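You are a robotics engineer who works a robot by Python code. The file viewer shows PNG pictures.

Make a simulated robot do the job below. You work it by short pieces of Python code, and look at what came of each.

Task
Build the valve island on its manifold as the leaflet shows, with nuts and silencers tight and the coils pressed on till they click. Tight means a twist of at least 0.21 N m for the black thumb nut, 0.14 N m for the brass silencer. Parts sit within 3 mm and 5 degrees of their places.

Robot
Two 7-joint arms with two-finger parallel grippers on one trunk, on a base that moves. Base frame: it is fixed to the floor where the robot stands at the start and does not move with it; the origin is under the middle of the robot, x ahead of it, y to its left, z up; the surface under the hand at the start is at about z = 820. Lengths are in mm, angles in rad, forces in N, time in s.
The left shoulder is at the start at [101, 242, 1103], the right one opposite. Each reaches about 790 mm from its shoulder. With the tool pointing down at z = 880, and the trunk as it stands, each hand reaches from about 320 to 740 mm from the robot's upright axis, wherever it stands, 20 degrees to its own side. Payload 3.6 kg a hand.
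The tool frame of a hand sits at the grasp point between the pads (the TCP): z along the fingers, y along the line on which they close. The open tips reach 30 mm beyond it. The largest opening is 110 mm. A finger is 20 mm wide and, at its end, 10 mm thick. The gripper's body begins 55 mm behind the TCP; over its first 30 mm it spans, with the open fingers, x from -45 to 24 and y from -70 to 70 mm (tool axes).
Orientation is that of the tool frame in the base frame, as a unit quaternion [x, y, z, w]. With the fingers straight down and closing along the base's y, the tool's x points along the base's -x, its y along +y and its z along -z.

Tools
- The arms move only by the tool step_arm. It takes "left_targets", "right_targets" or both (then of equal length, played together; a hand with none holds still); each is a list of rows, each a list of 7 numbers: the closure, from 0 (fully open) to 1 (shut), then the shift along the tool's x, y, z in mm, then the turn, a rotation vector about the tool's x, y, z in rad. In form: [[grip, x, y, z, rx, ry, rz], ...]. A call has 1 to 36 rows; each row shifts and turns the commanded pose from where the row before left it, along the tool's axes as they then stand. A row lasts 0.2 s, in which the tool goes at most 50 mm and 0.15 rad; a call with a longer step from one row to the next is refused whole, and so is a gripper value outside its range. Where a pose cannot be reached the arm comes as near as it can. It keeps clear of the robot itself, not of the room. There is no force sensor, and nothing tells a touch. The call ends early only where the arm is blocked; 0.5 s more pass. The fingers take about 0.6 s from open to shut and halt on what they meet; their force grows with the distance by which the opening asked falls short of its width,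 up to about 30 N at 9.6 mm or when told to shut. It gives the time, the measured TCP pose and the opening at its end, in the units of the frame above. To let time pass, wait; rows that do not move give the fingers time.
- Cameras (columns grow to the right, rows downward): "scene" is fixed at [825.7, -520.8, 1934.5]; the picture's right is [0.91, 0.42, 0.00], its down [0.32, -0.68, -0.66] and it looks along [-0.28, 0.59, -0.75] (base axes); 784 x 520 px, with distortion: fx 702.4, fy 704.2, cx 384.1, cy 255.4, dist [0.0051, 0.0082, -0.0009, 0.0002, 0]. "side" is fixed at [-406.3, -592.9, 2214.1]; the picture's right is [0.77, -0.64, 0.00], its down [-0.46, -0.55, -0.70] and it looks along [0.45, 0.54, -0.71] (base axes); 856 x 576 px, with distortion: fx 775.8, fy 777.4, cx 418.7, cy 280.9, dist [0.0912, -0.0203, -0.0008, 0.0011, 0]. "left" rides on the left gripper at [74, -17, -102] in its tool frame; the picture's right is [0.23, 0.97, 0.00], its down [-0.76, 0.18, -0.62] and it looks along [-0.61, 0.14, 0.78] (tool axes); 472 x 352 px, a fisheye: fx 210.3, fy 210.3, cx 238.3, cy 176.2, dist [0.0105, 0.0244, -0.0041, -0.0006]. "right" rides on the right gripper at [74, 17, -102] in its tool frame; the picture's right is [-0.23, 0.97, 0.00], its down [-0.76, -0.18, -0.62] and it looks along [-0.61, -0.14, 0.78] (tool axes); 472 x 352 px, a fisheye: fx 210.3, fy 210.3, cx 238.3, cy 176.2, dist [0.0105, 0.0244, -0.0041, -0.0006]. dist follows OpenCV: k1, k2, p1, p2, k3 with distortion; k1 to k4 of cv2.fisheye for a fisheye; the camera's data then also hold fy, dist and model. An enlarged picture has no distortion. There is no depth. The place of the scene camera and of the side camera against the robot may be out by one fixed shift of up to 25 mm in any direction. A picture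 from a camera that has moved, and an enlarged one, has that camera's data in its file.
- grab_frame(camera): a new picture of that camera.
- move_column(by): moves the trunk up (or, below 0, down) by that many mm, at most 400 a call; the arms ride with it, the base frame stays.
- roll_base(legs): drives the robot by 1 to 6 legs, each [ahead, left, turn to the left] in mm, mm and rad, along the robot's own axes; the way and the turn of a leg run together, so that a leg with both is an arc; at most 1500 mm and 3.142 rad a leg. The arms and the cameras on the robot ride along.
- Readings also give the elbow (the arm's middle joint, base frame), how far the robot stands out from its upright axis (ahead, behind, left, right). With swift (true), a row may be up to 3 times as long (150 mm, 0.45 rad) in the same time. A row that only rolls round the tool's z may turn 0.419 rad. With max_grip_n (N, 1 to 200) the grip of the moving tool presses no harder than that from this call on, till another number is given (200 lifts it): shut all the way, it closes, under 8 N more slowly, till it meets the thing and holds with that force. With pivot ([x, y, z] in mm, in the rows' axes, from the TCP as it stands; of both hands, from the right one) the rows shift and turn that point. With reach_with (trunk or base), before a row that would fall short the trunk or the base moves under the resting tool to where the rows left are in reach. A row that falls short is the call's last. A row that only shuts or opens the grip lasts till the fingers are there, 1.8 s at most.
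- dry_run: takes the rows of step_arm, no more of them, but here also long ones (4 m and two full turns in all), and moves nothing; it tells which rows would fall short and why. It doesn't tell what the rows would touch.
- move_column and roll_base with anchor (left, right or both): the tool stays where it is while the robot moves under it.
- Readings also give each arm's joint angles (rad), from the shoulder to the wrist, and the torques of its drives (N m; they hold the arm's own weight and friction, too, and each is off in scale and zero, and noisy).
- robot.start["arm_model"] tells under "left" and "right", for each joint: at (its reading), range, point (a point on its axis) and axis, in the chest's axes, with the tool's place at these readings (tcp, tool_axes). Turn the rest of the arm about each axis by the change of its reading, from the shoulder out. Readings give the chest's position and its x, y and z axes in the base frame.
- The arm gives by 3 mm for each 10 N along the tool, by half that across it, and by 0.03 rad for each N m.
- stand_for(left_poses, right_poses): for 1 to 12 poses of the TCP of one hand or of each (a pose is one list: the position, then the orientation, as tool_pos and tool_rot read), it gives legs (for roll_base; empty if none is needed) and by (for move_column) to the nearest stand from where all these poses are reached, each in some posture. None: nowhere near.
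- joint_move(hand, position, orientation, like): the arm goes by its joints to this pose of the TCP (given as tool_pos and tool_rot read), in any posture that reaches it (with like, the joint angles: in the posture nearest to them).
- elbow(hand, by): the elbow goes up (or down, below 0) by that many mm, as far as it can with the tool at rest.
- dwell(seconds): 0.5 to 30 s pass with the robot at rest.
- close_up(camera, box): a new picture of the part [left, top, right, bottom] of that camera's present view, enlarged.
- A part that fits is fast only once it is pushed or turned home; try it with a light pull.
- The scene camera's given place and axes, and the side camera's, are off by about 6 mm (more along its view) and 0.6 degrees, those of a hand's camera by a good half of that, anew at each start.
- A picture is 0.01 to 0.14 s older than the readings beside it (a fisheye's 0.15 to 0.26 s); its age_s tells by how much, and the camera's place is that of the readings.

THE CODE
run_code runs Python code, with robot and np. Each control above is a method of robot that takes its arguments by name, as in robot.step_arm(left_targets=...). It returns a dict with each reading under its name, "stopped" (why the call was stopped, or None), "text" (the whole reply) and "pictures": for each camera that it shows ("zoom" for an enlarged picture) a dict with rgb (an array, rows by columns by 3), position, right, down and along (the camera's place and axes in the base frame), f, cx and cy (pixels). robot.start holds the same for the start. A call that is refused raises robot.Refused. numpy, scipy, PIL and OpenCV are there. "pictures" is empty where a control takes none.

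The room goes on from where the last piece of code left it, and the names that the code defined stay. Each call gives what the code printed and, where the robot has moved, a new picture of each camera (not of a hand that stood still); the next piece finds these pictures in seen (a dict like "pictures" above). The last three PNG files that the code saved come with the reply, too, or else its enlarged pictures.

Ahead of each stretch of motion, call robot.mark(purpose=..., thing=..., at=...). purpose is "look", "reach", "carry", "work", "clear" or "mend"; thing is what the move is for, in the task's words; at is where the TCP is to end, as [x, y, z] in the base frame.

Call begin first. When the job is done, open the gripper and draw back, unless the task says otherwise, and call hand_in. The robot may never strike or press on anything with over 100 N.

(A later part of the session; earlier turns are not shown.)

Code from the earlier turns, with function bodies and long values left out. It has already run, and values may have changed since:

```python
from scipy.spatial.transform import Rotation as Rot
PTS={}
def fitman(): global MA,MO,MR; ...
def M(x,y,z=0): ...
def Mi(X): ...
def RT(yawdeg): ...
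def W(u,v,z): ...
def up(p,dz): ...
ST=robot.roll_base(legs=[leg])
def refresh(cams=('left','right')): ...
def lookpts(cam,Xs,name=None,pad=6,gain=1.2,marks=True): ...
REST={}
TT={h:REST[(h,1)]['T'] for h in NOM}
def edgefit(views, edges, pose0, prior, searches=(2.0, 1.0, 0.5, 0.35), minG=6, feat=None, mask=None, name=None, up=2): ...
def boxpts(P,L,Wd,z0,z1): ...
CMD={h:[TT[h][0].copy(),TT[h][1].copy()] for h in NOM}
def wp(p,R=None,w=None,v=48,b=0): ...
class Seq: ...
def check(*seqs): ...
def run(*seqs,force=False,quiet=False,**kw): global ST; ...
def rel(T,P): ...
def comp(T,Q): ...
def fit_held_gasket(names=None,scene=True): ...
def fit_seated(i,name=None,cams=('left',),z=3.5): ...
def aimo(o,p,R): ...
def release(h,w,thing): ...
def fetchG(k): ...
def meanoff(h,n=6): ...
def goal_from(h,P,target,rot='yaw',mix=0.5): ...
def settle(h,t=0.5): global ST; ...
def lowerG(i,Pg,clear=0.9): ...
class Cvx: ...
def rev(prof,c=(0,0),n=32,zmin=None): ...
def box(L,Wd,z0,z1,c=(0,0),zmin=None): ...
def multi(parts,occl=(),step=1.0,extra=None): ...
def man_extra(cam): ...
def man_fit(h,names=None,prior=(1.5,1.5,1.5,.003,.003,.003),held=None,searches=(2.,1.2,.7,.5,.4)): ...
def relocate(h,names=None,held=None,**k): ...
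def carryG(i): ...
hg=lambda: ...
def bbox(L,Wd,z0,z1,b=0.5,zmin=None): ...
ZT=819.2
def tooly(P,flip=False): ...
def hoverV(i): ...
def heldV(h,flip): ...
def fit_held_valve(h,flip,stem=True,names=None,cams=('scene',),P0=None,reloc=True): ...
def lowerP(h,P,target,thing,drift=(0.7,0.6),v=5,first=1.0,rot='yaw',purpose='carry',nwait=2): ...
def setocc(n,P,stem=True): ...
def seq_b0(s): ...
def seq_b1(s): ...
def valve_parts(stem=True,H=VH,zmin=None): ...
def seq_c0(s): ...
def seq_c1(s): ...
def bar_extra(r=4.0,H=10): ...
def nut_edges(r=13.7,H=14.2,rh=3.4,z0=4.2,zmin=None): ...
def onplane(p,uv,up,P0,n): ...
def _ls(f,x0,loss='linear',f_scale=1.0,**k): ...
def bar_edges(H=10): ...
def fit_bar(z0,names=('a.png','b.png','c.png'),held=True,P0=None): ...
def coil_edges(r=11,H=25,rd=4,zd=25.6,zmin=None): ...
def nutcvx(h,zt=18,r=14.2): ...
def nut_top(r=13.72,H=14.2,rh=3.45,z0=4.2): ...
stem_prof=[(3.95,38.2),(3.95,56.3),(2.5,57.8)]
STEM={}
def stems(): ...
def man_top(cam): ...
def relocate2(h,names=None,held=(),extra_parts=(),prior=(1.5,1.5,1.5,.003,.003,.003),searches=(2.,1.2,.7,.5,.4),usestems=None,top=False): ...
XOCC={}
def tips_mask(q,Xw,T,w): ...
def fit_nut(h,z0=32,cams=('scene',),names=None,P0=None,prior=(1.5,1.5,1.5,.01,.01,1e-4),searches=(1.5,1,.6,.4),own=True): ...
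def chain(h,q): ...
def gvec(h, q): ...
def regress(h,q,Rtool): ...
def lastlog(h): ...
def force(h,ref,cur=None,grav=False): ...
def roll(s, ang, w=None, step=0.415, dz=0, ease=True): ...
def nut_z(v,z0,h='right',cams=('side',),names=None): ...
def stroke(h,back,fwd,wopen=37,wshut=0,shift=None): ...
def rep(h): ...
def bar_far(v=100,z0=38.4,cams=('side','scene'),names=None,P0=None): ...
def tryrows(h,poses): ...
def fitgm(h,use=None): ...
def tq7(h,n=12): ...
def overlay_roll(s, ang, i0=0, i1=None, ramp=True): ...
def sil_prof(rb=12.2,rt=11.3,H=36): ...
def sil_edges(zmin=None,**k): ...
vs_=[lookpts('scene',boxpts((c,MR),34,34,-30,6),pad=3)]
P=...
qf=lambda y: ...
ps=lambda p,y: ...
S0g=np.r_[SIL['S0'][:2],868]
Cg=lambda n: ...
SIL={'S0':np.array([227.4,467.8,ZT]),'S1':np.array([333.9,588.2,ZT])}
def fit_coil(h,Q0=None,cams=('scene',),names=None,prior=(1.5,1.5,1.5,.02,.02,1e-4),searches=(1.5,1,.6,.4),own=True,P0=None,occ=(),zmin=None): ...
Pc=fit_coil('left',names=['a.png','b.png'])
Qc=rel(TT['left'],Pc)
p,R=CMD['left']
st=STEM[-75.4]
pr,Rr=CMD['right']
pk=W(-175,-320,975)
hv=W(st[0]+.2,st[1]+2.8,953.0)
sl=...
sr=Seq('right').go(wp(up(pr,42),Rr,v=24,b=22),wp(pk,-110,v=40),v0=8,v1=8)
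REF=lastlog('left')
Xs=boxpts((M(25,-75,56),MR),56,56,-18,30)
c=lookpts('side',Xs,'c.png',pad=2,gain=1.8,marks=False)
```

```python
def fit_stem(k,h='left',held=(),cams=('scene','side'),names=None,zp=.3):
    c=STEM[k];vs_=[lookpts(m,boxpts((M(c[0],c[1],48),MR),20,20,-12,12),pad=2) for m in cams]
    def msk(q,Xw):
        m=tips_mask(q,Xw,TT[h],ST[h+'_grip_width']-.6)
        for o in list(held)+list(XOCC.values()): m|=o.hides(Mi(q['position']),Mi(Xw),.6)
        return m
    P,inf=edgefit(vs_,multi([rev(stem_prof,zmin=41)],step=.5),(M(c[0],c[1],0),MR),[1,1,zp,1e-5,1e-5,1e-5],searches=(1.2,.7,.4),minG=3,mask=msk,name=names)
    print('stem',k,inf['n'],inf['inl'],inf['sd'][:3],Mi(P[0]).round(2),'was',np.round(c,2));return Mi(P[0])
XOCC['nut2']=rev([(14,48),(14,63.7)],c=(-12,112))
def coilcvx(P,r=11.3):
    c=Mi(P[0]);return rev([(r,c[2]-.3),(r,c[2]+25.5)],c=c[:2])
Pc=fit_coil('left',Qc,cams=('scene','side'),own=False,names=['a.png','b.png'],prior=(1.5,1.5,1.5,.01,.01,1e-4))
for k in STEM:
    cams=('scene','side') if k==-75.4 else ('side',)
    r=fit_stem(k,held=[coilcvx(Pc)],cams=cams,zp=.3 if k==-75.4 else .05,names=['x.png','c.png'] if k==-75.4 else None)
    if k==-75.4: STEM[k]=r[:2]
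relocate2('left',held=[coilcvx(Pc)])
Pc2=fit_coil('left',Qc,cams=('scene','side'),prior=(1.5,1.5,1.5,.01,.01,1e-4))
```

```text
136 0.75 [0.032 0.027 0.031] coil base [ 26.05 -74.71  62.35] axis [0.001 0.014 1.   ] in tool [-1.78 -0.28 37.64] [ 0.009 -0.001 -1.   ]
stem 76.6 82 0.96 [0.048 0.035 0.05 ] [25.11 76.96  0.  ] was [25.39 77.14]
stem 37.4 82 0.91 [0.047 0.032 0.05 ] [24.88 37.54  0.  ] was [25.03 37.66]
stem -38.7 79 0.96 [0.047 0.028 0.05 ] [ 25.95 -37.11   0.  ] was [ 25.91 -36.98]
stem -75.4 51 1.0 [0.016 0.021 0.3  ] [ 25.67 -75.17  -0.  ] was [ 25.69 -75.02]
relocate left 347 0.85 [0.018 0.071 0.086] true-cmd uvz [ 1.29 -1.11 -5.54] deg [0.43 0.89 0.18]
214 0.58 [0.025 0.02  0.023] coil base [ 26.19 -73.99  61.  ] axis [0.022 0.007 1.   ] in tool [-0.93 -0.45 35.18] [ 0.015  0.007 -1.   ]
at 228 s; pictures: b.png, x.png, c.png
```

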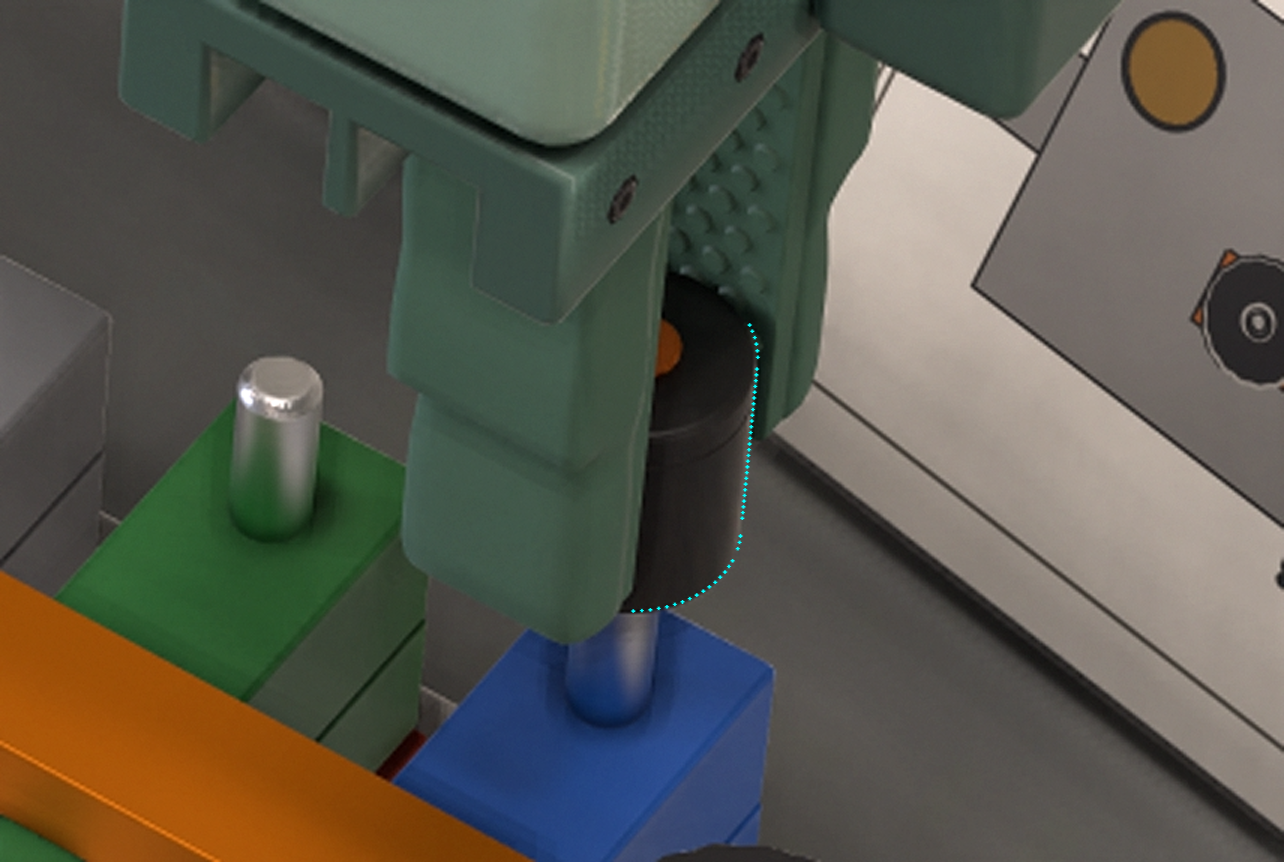

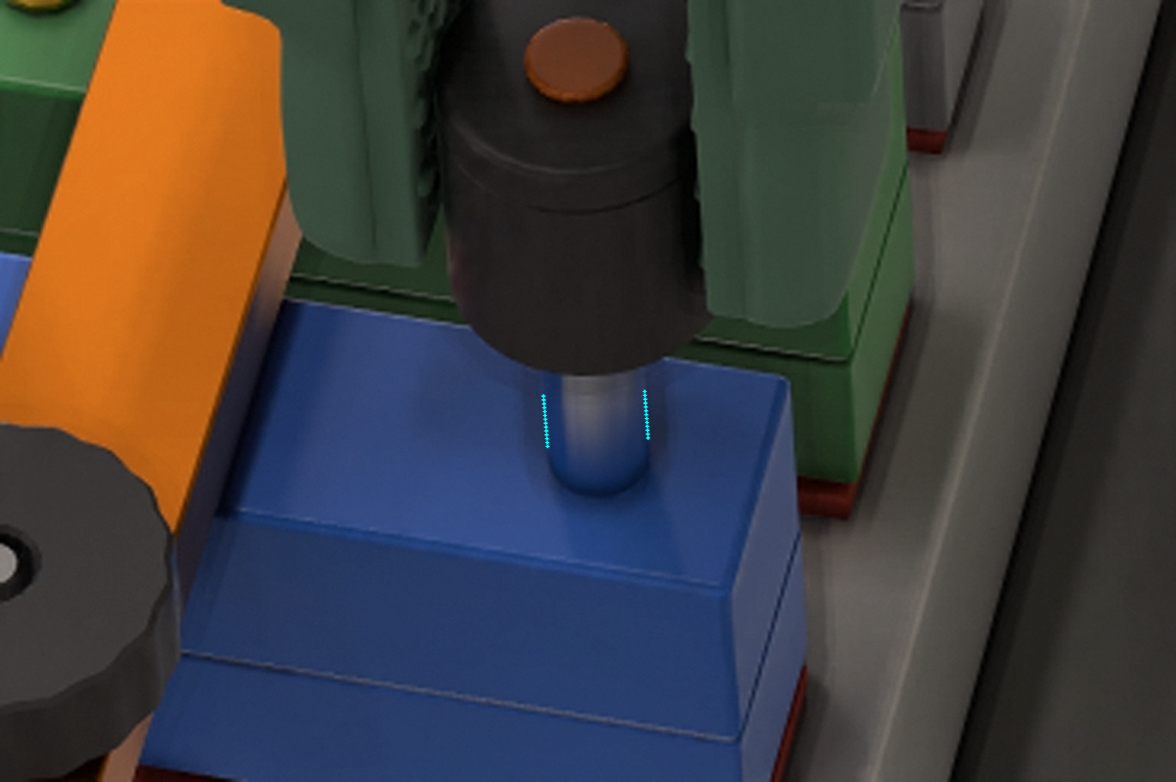

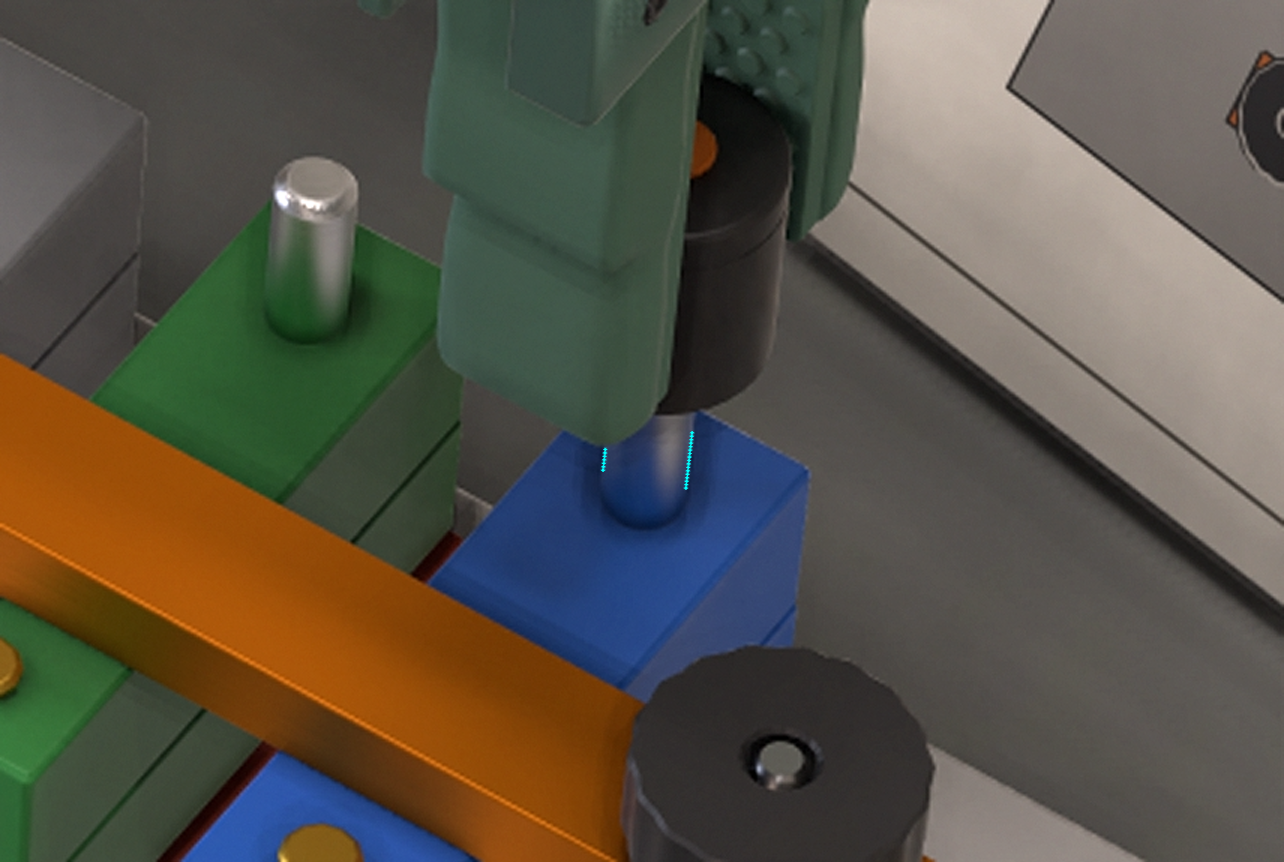

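```python
l=lastlog('left');l.pop('true',None);TT['left']=REST[('left',l['pid'])]['read']
for k,c in {76.6:(25.2,77.0),37.4:(24.95,37.6),-38.7:(25.93,-37.05)}.items(): STEM[k]=np.array(c)
p,R=CMD['left'];c=Mi(Pc[0]);p1=p+MR@np.r_[STEM[-75.4]-c[:2]+[.1,.1],0];zseat=p[2]-(c[2]-38.3)
robot.mark(purpose='carry',thing='coil',at=list(map(float,np.r_[p1[:2],zseat])))
run(Seq('left').go(wp(up(p1,-1.5),R,v=3,b=1),wp(up(p1,-9),R,v=4),v0=3,v1=3));f=force('left',REF)
if f[2]<4:
    run(Seq('left').go(wp(np.r_[p1[:2],zseat],R,v=5),v0=3,v1=2).wait(1));f=force('left',REF)
Pc=fit_coil('left',Qc,cams=('scene','side'),own=False,names=['a.png','b.png'],prior=(1.5,1.5,1.5,.01,.01,1e-4))
```

```text
left 3 rows t 228.8 uvz [ 25.6 -72.6 944. ] read-cmd [-1.1 -0.2 -0.4] [-0.25  0.05  0.04] given-cmd [ 0.2 -0.5 -1.6] w 21.2
   q [ 0.72  0.27 -0.97  1.74  1.6  -2.37  1.04] tq [10.96 -1.64  5.28  3.97  0.   -0.04  0.  ] elb [  44.  211. 1068.]
force on tool uvz [-0.3  1.6  0.9] moment [-0.25 -0.02 -0.01] dtq [-0.11 -0.51  0.03 -0.5   0.   -0.09  0.03]
left 5 rows t 230.0 uvz [ 25.6 -72.6 928.9] read-cmd [ 0.7 -0.8 -1.8] [-0.09  0.07  0.04] given-cmd [ 0.2 -0.3 -2.3] w 21.2
   q [ 0.69  0.26 -0.97  1.7   1.53 -2.32  0.98] tq [10.72 -1.88  4.85  4.89 -0.02  0.26 -0.06] elb [  39.  212. 1067.]
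force on tool uvz [1.4 1.2 0.9] moment [0.12 0.2  0.03] dtq [-0.35 -0.75 -0.4   0.42 -0.02  0.21 -0.03]
136 0.55 [0.035 0.036 0.034] coil base [ 25.47 -75.62  39.08] axis [0.006 0.02  1.   ] in tool [-2.28 -0.51 36.6 ] [ 0.018  0.005 -1.   ]
at 230 s; pictures: scene, left, side, a.png, b.png
```

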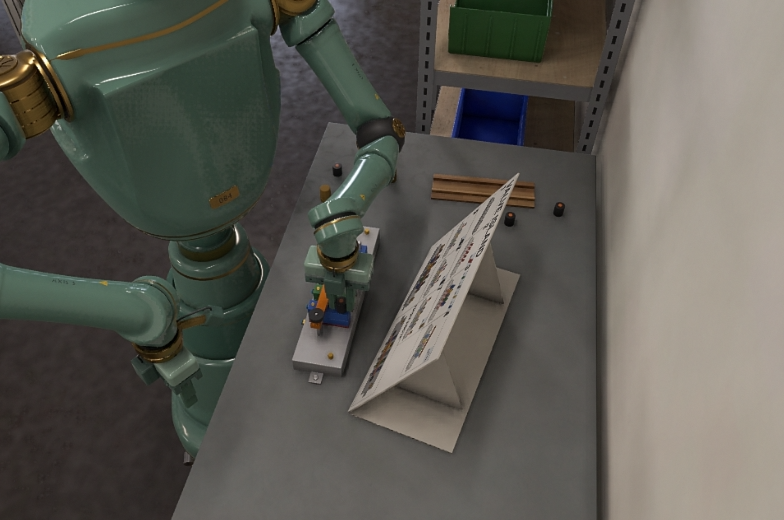

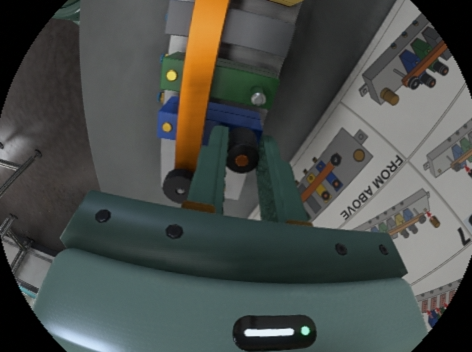

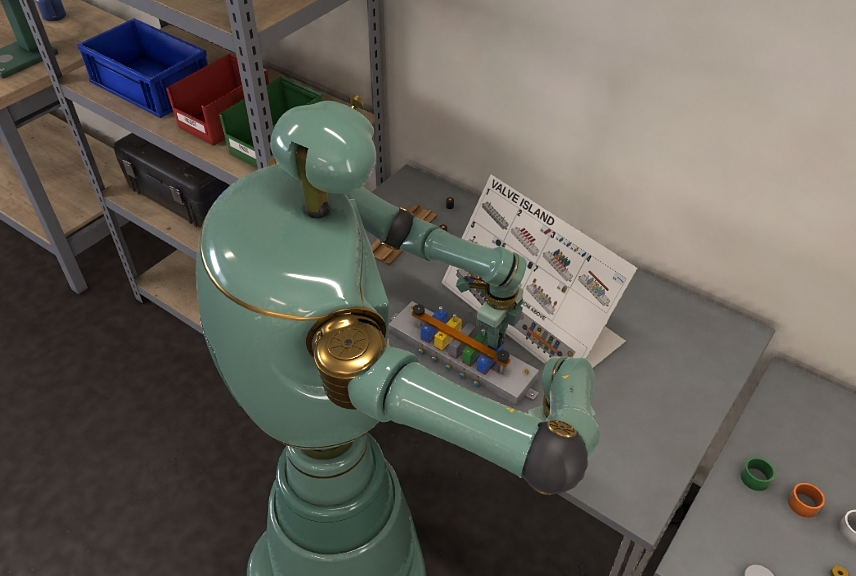

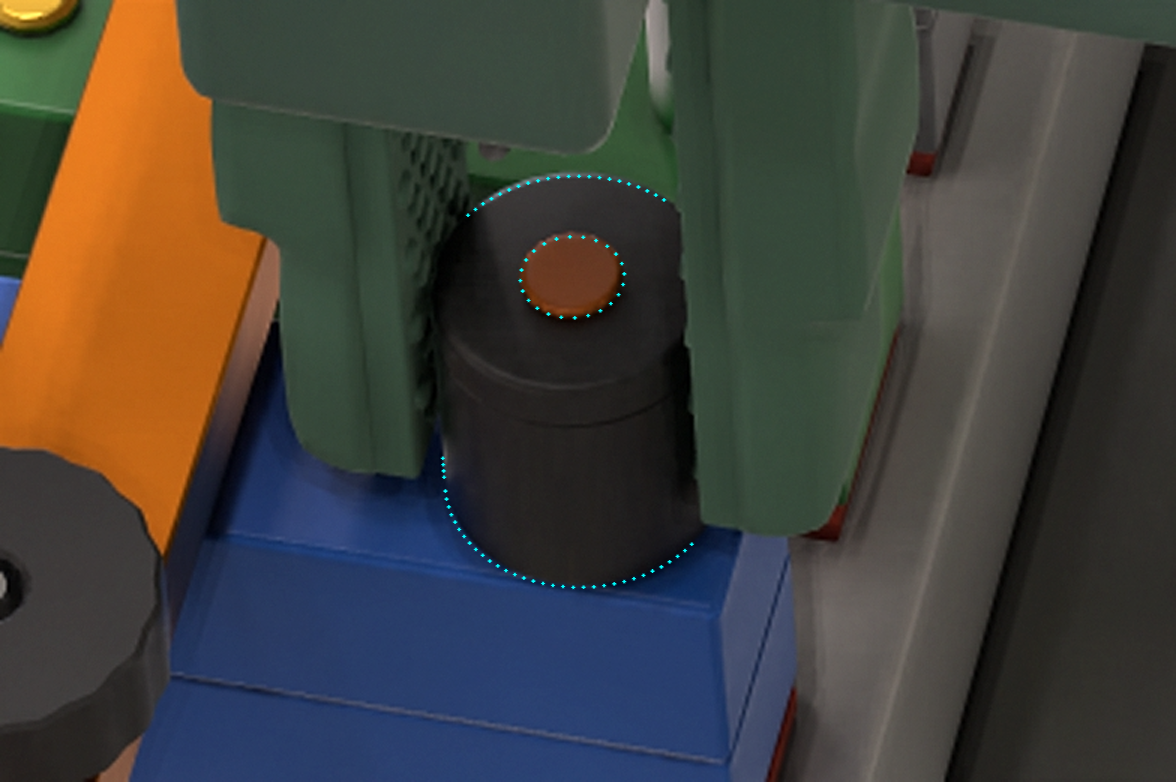

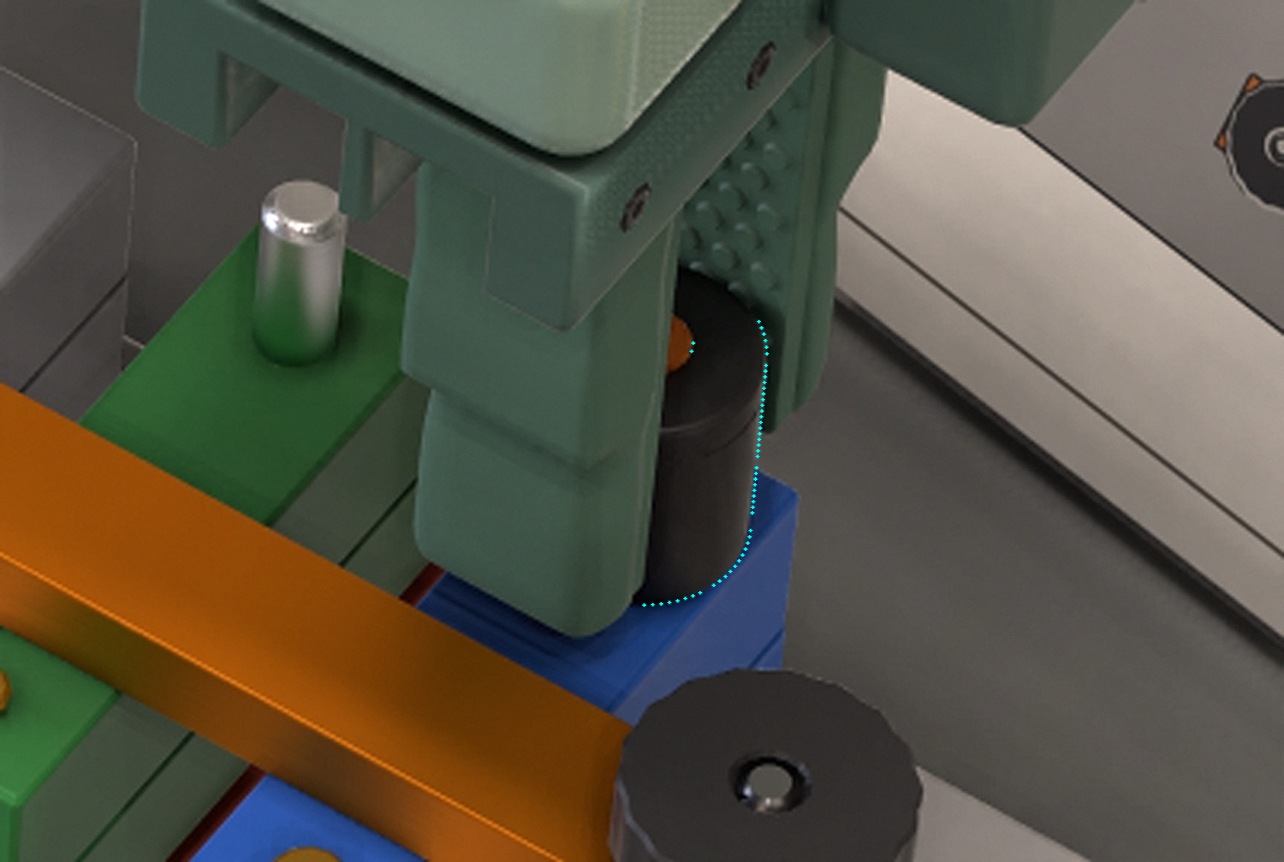

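```python
def coil_z(k,z0=38.5,h='left',cams=('scene','side'),names=None):
    c=STEM[k];P0=(M(c[0],c[1],z0),np.eye(3))
    return Mi(fit_coil(h,P0=P0,cams=cams,own=False,names=names,prior=(.15,.15,3,.003,.003,1e-4),searches=(2,1,.6,.4))[0])[2]
coil_z(-75.4)
REF0=lastlog('left');p,R=CMD['left']
robot.mark(purpose='work',thing='coil',at=list(map(float,up(p,-6))))
run(Seq('left').go(wp(up(p,-6),R,v=3),v0=3,v1=3).wait(1));f=force('left',REF0);coil_z(-75.4,names=['a.png'])
```

```text
131 0.64 [0.026 0.025 0.036] coil base [ 25.5  -75.39  39.21] axis [-0.     0.005  1.   ] in tool [-2.04 -0.48 36.46] [ 0.003 -0.002 -1.   ]
left 3 rows t 230.6 uvz [ 25.6 -72.6 922.9] read-cmd [ 0.6 -0.8  4.2] [-0.32 -0.04  0.11] given-cmd [-0.2 -0.2  4.3] w 21.2
   q [ 0.69  0.26 -0.97  1.7   1.52 -2.31  0.97] tq [ 6.32 -0.64  1.59  2.39  0.36  0.36  0.02] elb [  39.  212. 1067.]
force on tool uvz [ 2.4 -0.8 11.2] moment [-0.19  0.12 -0.06] dtq [-4.4   1.24 -3.26 -2.5   0.38  0.1   0.08]
136 0.68 [0.027 0.025 0.035] coil base [ 25.57 -75.41  39.09] axis [-0.003  0.004  1.   ] in tool [-2.   -0.24 36.78] [-0.001 -0.003 -1.   ]
at 231 s; pictures: scene, side, a.png
```

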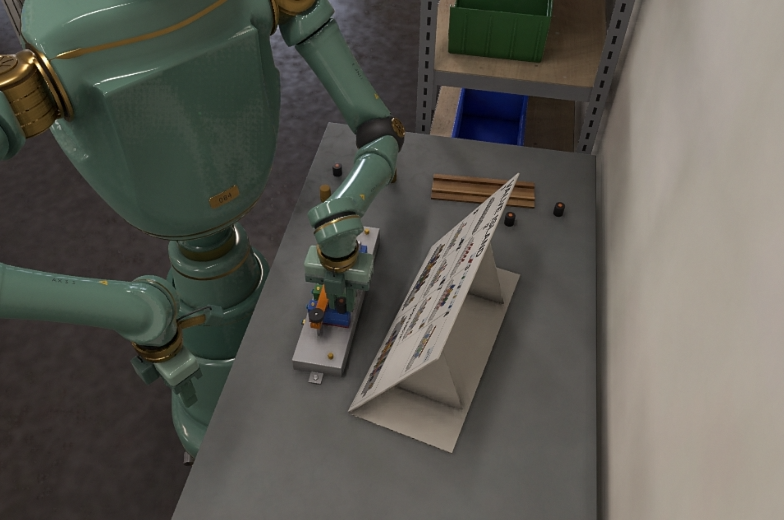

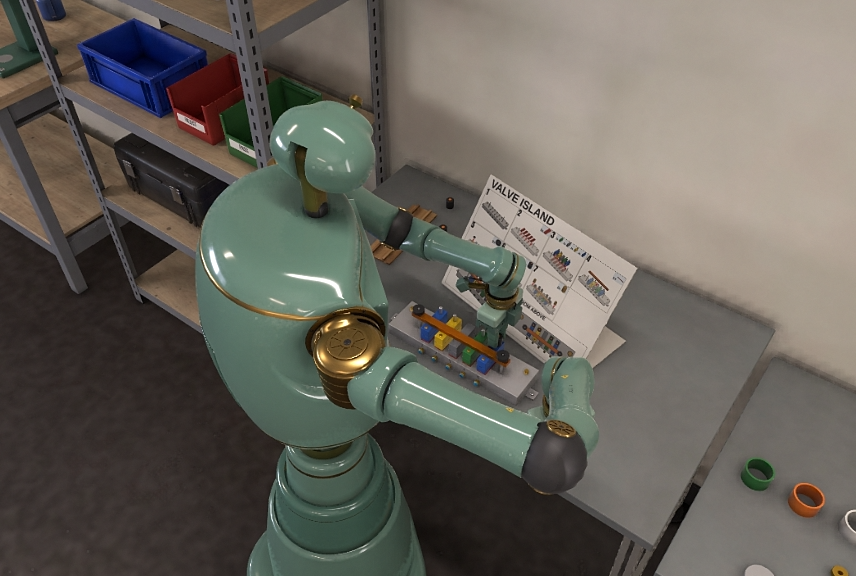

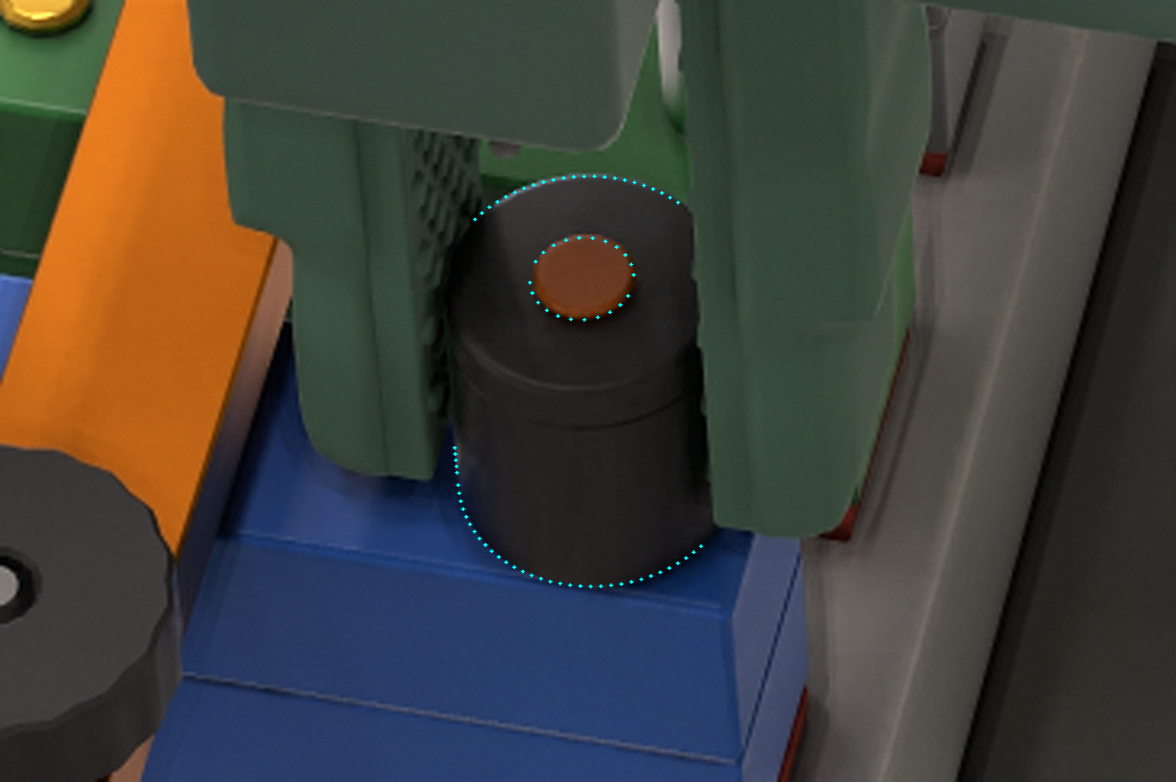

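```python
robot.mark(purpose='work',thing='coil',at=list(map(float,up(p,2.8))))
run(Seq('left').go(wp(up(p,2.8),R,v=4.5),v0=4,v1=3).wait(1));f=force('left',REF0);coil_z(-75.4,z0=39.5,names=['a.png'])
```

```text
left 3 rows t 231.4 uvz [ 25.6 -72.6 931.7] read-cmd [ 0.7 -0.8 -4.6] [-0.16 -0.02  0.11] given-cmd [-0.1 -0.3 -4.6] w 21.2
   q [ 0.68  0.25 -0.96  1.7   1.52 -2.33  0.98] tq [13.47 -4.05  5.43  5.68  0.4   0.17  0.02] elb [  34.  214. 1062.]
force on tool uvz [ 1.1  2.1 -6.8] moment [-0.71 -0.05 -0.03] dtq [ 2.75 -2.17  0.58  0.79  0.42 -0.09  0.08]
130 0.71 [0.028 0.025 0.035] coil base [ 25.57 -75.42  39.12] axis [-0.     0.004  1.   ] in tool [-2.06 -0.32 36.73] [ 0.001 -0.001 -1.   ]
at 231 s; pictures: scene, side, a.png
```

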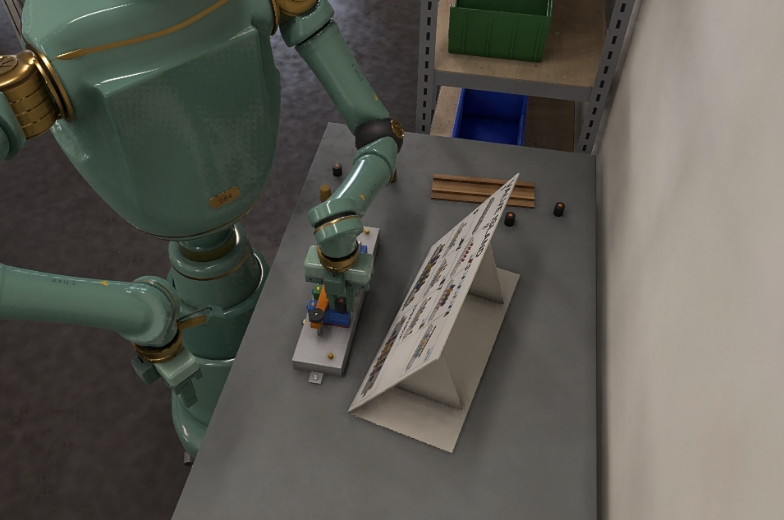

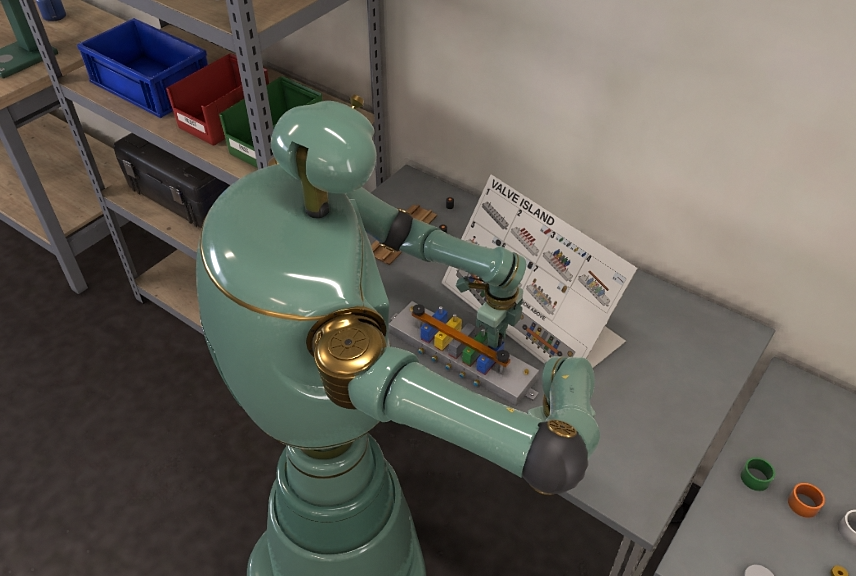

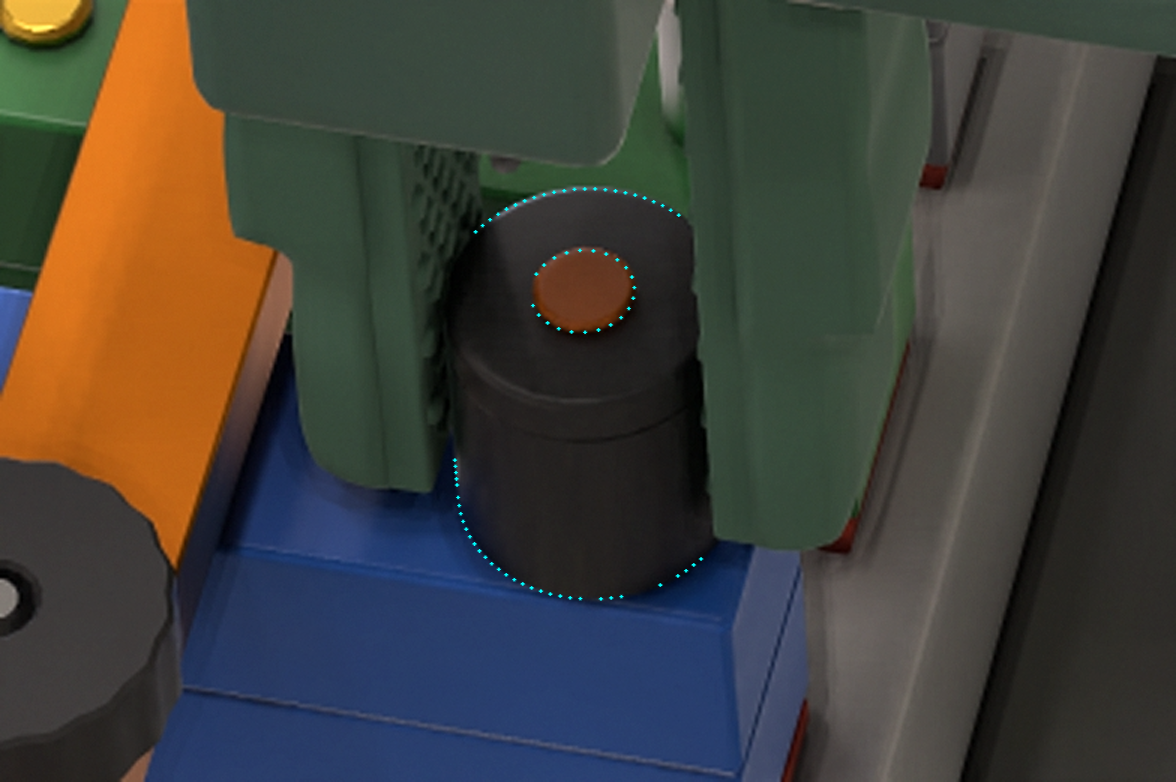

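```python
release('left',28,'coil')
p,R=CMD['left'];g=np.r_[624.5,569.95,858.6]+MR@[0,.3,0]
s=Seq('left').go(wp(up(p,30),R,v=22,b=12),wp(W(50,90,966),R,w=36,b=50),wp(W(115,262,950),R,w=38,b=70),wp(up(g,58),R,w=38,b=28),wp(g,R,v=14),v0=8,v1=4).grip(0)
for a in s.L: print((Mi(a[1])+[0,0,MO[2]]).round(0),end=' ')
robot.mark(purpose='reach',thing='coil',at=list(map(float,g)))
run(s)
Pc=fit_coil('left',cams=('scene','side'),names=['a.png','x.png','y.png']);Qc=rel(TT['left'],Pc)
P0=(M(*STEM[-75.4],39),np.eye(3))
Xs=boxpts((P0[0],MR),30,30,-3,28);vs_=[lookpts(k,Xs,pad=2) for k in('scene','side')]
P,inf=edgefit(vs_,coil_edges(10.9,25,rd=4.0,zd=25.4),P0,(1,1,2,.02,.02,1e-4),searches=(1.5,1,.6,.4),minG=2,name=['b.png','c.png'],feat=lambda im:np.sqrt(im.mean(2))*14);print(Mi(P[0]),P[1][:,2]@MR,inf)
```

```text
[ 26. -73. 945.] [ 27. -63. 962.] [ 32. -32. 963.] [ 38.  11. 964.] [ 45.  56. 965.] [ 56. 101. 964.] [ 70. 144. 961.] [ 86. 187. 957.] [107. 227. 952.] [141. 256. 946.] [185. 266. 938.] [230. 269. 931.] [270. 271. 924.] [297. 273. 918.] [309. 273. 907.] [313. 274. 894.] [313. 274. 881.] [313. 274. 868.] [313. 274. 859.] [313. 274. 859.] left 20 rows t 236.8 uvz [313.1 273.7 858.6] read-cmd [-0.8 -0.6 -0.9] [0.07 0.09 0.11] given-cmd [ 0.3  0.  -2.5] w 20.9
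   q [ 0.38  0.86 -0.33  1.21  1.43 -1.69 -0.46] tq [ 9.09 11.89  5.83  3.54 -0.06  0.04  0.  ] elb [  66.  410. 1115.]
241 0.67 [0.025 0.022 0.017] coil base [312.69 272.97 -31.27] axis [-0.003 -0.004  1.   ] in tool [-0.5   0.2  37.13] [-0.004 -0.004 -1.   ]
[ 25.61965118 -75.27621413  38.7554315 ] [0.00008311 0.00968658 0.99995308] {'sd': array([0.019, 0.022, 0.021, 0.001, 0.001, 0.   ]), 'n': 322, 'inl': 0.75, 'dx': array([-0.025, -0.117, -0.245, -0.009, -0.002, -0.   ])}
at 237 s; pictures: scene, left, side, y.png, b.png, c.png
```

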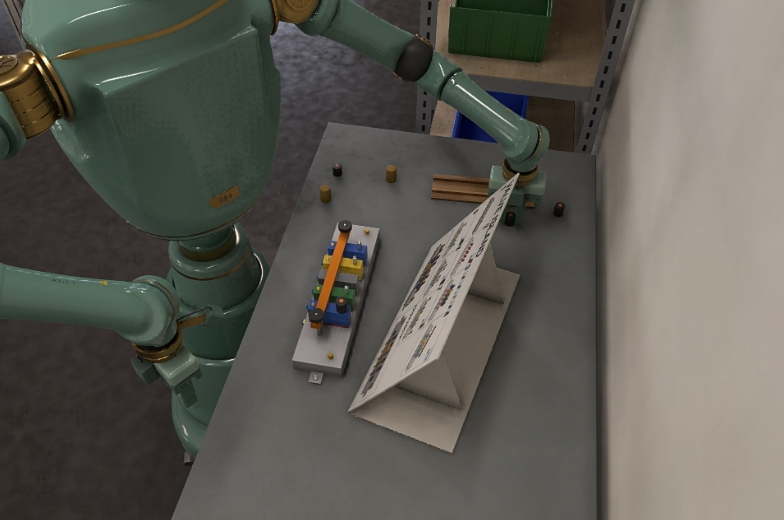

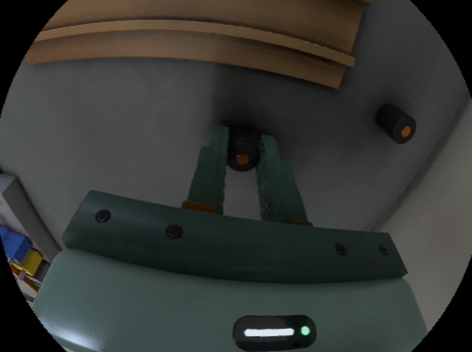

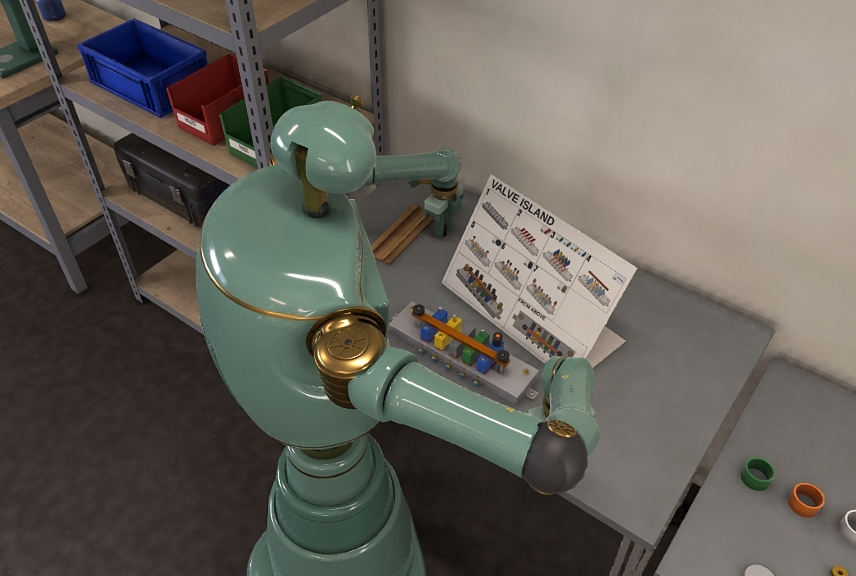

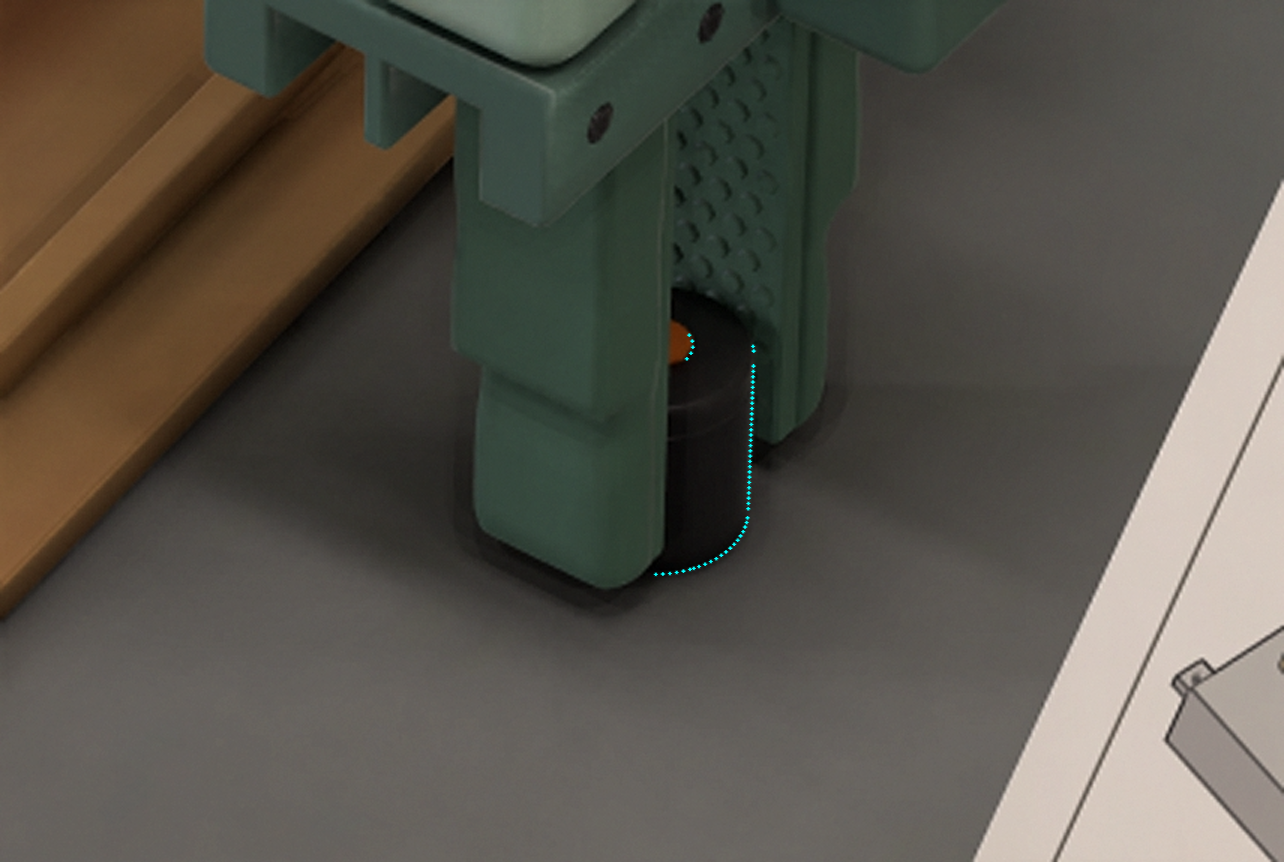

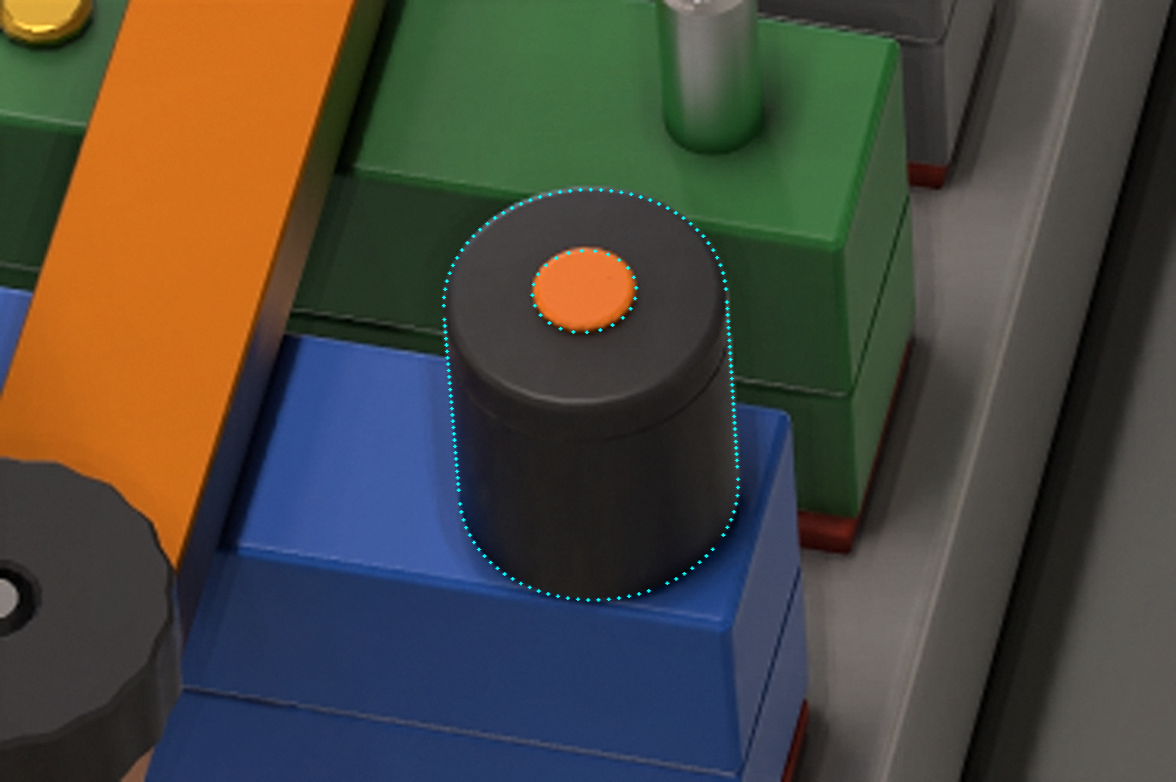

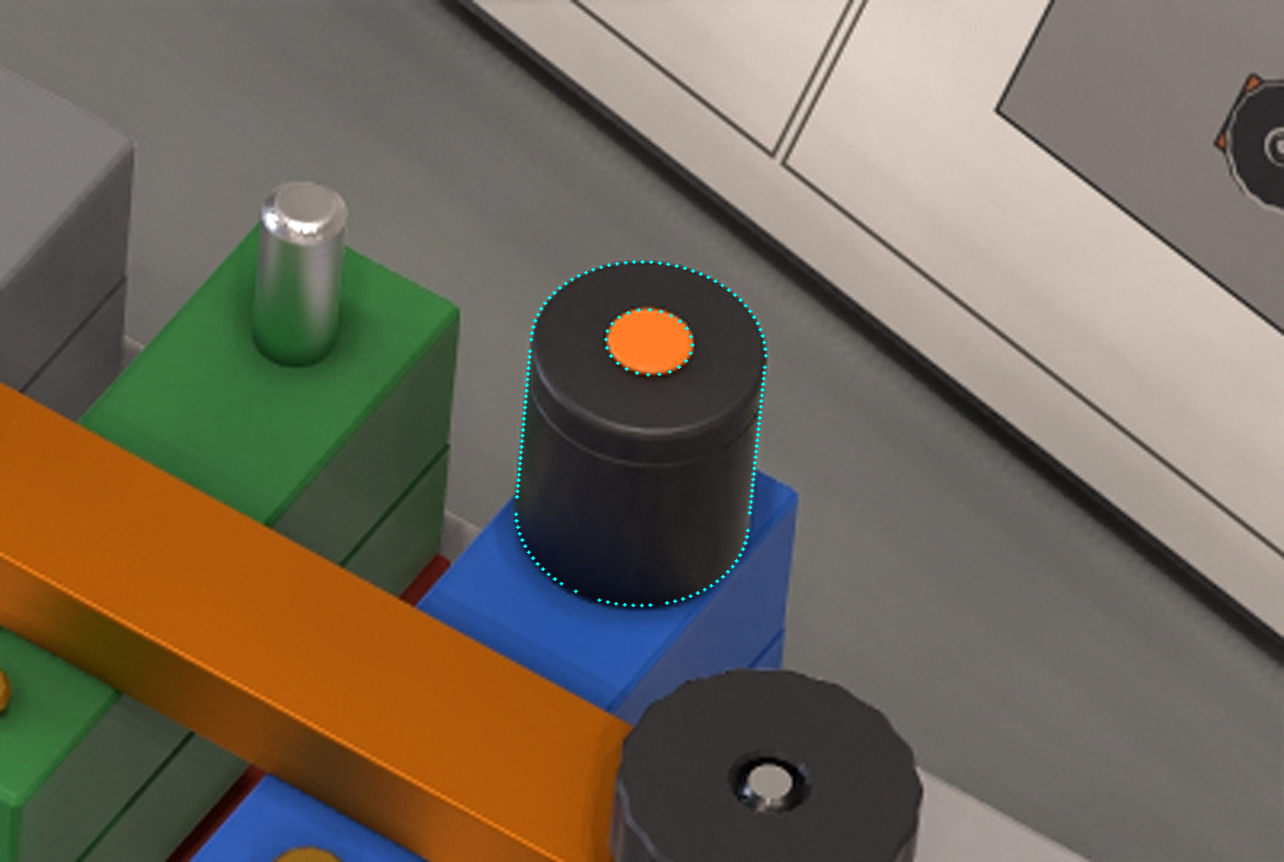

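```python
XOCC['coil5']=rev([(11.2,38),(11.2,64.3)],c=STEM[-75.4])
def hover_for(k,Q,R,zb=62.4,off=(.1,-.7,-2.0)):
    return M(STEM[k][0],STEM[k][1],zb)-R@Q[0]-MR@np.array(off)
p,R=CMD['left'];hv=hover_for(-38.7,Qc,R);print(Mi(hv))
s=Seq('left').go(wp(up(p,50),R,v=28,b=25),wp(W(120,262,948),R,b=70),wp(W(64,110,964),R,b=50),wp(W(44,5,966),R,v=36,b=30),wp(up(hv,9),R,v=20,b=7),wp(hv,R,v=5),v0=6,v1=3).wait(1)
for a in s.L: print((Mi(a[1])+[0,0,MO[2]]).round(0),end=' ')
robot.mark(purpose='carry',thing='coil',at=list(map(float,hv)))
run(s);REF=lastlog('left')
Pc=fit_coil('left',Qc,cams=('scene','side'),own=False,names=['a.png','b.png'],prior=(1.5,1.5,1.5,.01,.01,1e-4));print(STEM[-38.7])
```

```text
[ 25.62529804 -35.84694726 101.53464971]
[313. 274. 870.] [312. 274. 894.] [291. 272. 913.] [251. 270. 921.] [206. 267. 930.] [162. 262. 940.] [123. 240. 948.] [ 98. 202. 954.] [ 82. 159. 959.] [ 68. 118. 962.] [ 60.  85. 964.] [ 53.  51. 965.] [ 46.  19. 966.] [ 40.  -1. 965.] [ 33. -19. 964.] [ 27. -33. 961.] [ 26. -36. 957.] [ 26. -36. 953.] [ 26. -36. 953.] left 19 rows t 240.9 uvz [ 25.6 -35.8 952.8] read-cmd [ 1.  -2.1 -1.8] [0.07 0.09 0.11] given-cmd [-0.4 -3.1 -2.4] w 20.9
   q [ 0.7   0.38 -0.98  1.88  1.69 -2.41  1.12] tq [10.62 -0.01  5.37  4.37 -0.01  0.05  0.01] elb [  59.  240. 1071.]
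128 0.89 [0.029 0.026 0.031] coil base [ 25.59 -38.35  62.6 ] axis [-0.003  0.008  1.   ] in tool [ 0.01  0.12 36.9 ] [ 0.009 -0.005 -1.   ]
[ 25.93 -37.05]
at 241 s; pictures: scene, left, side, a.png, b.png
```

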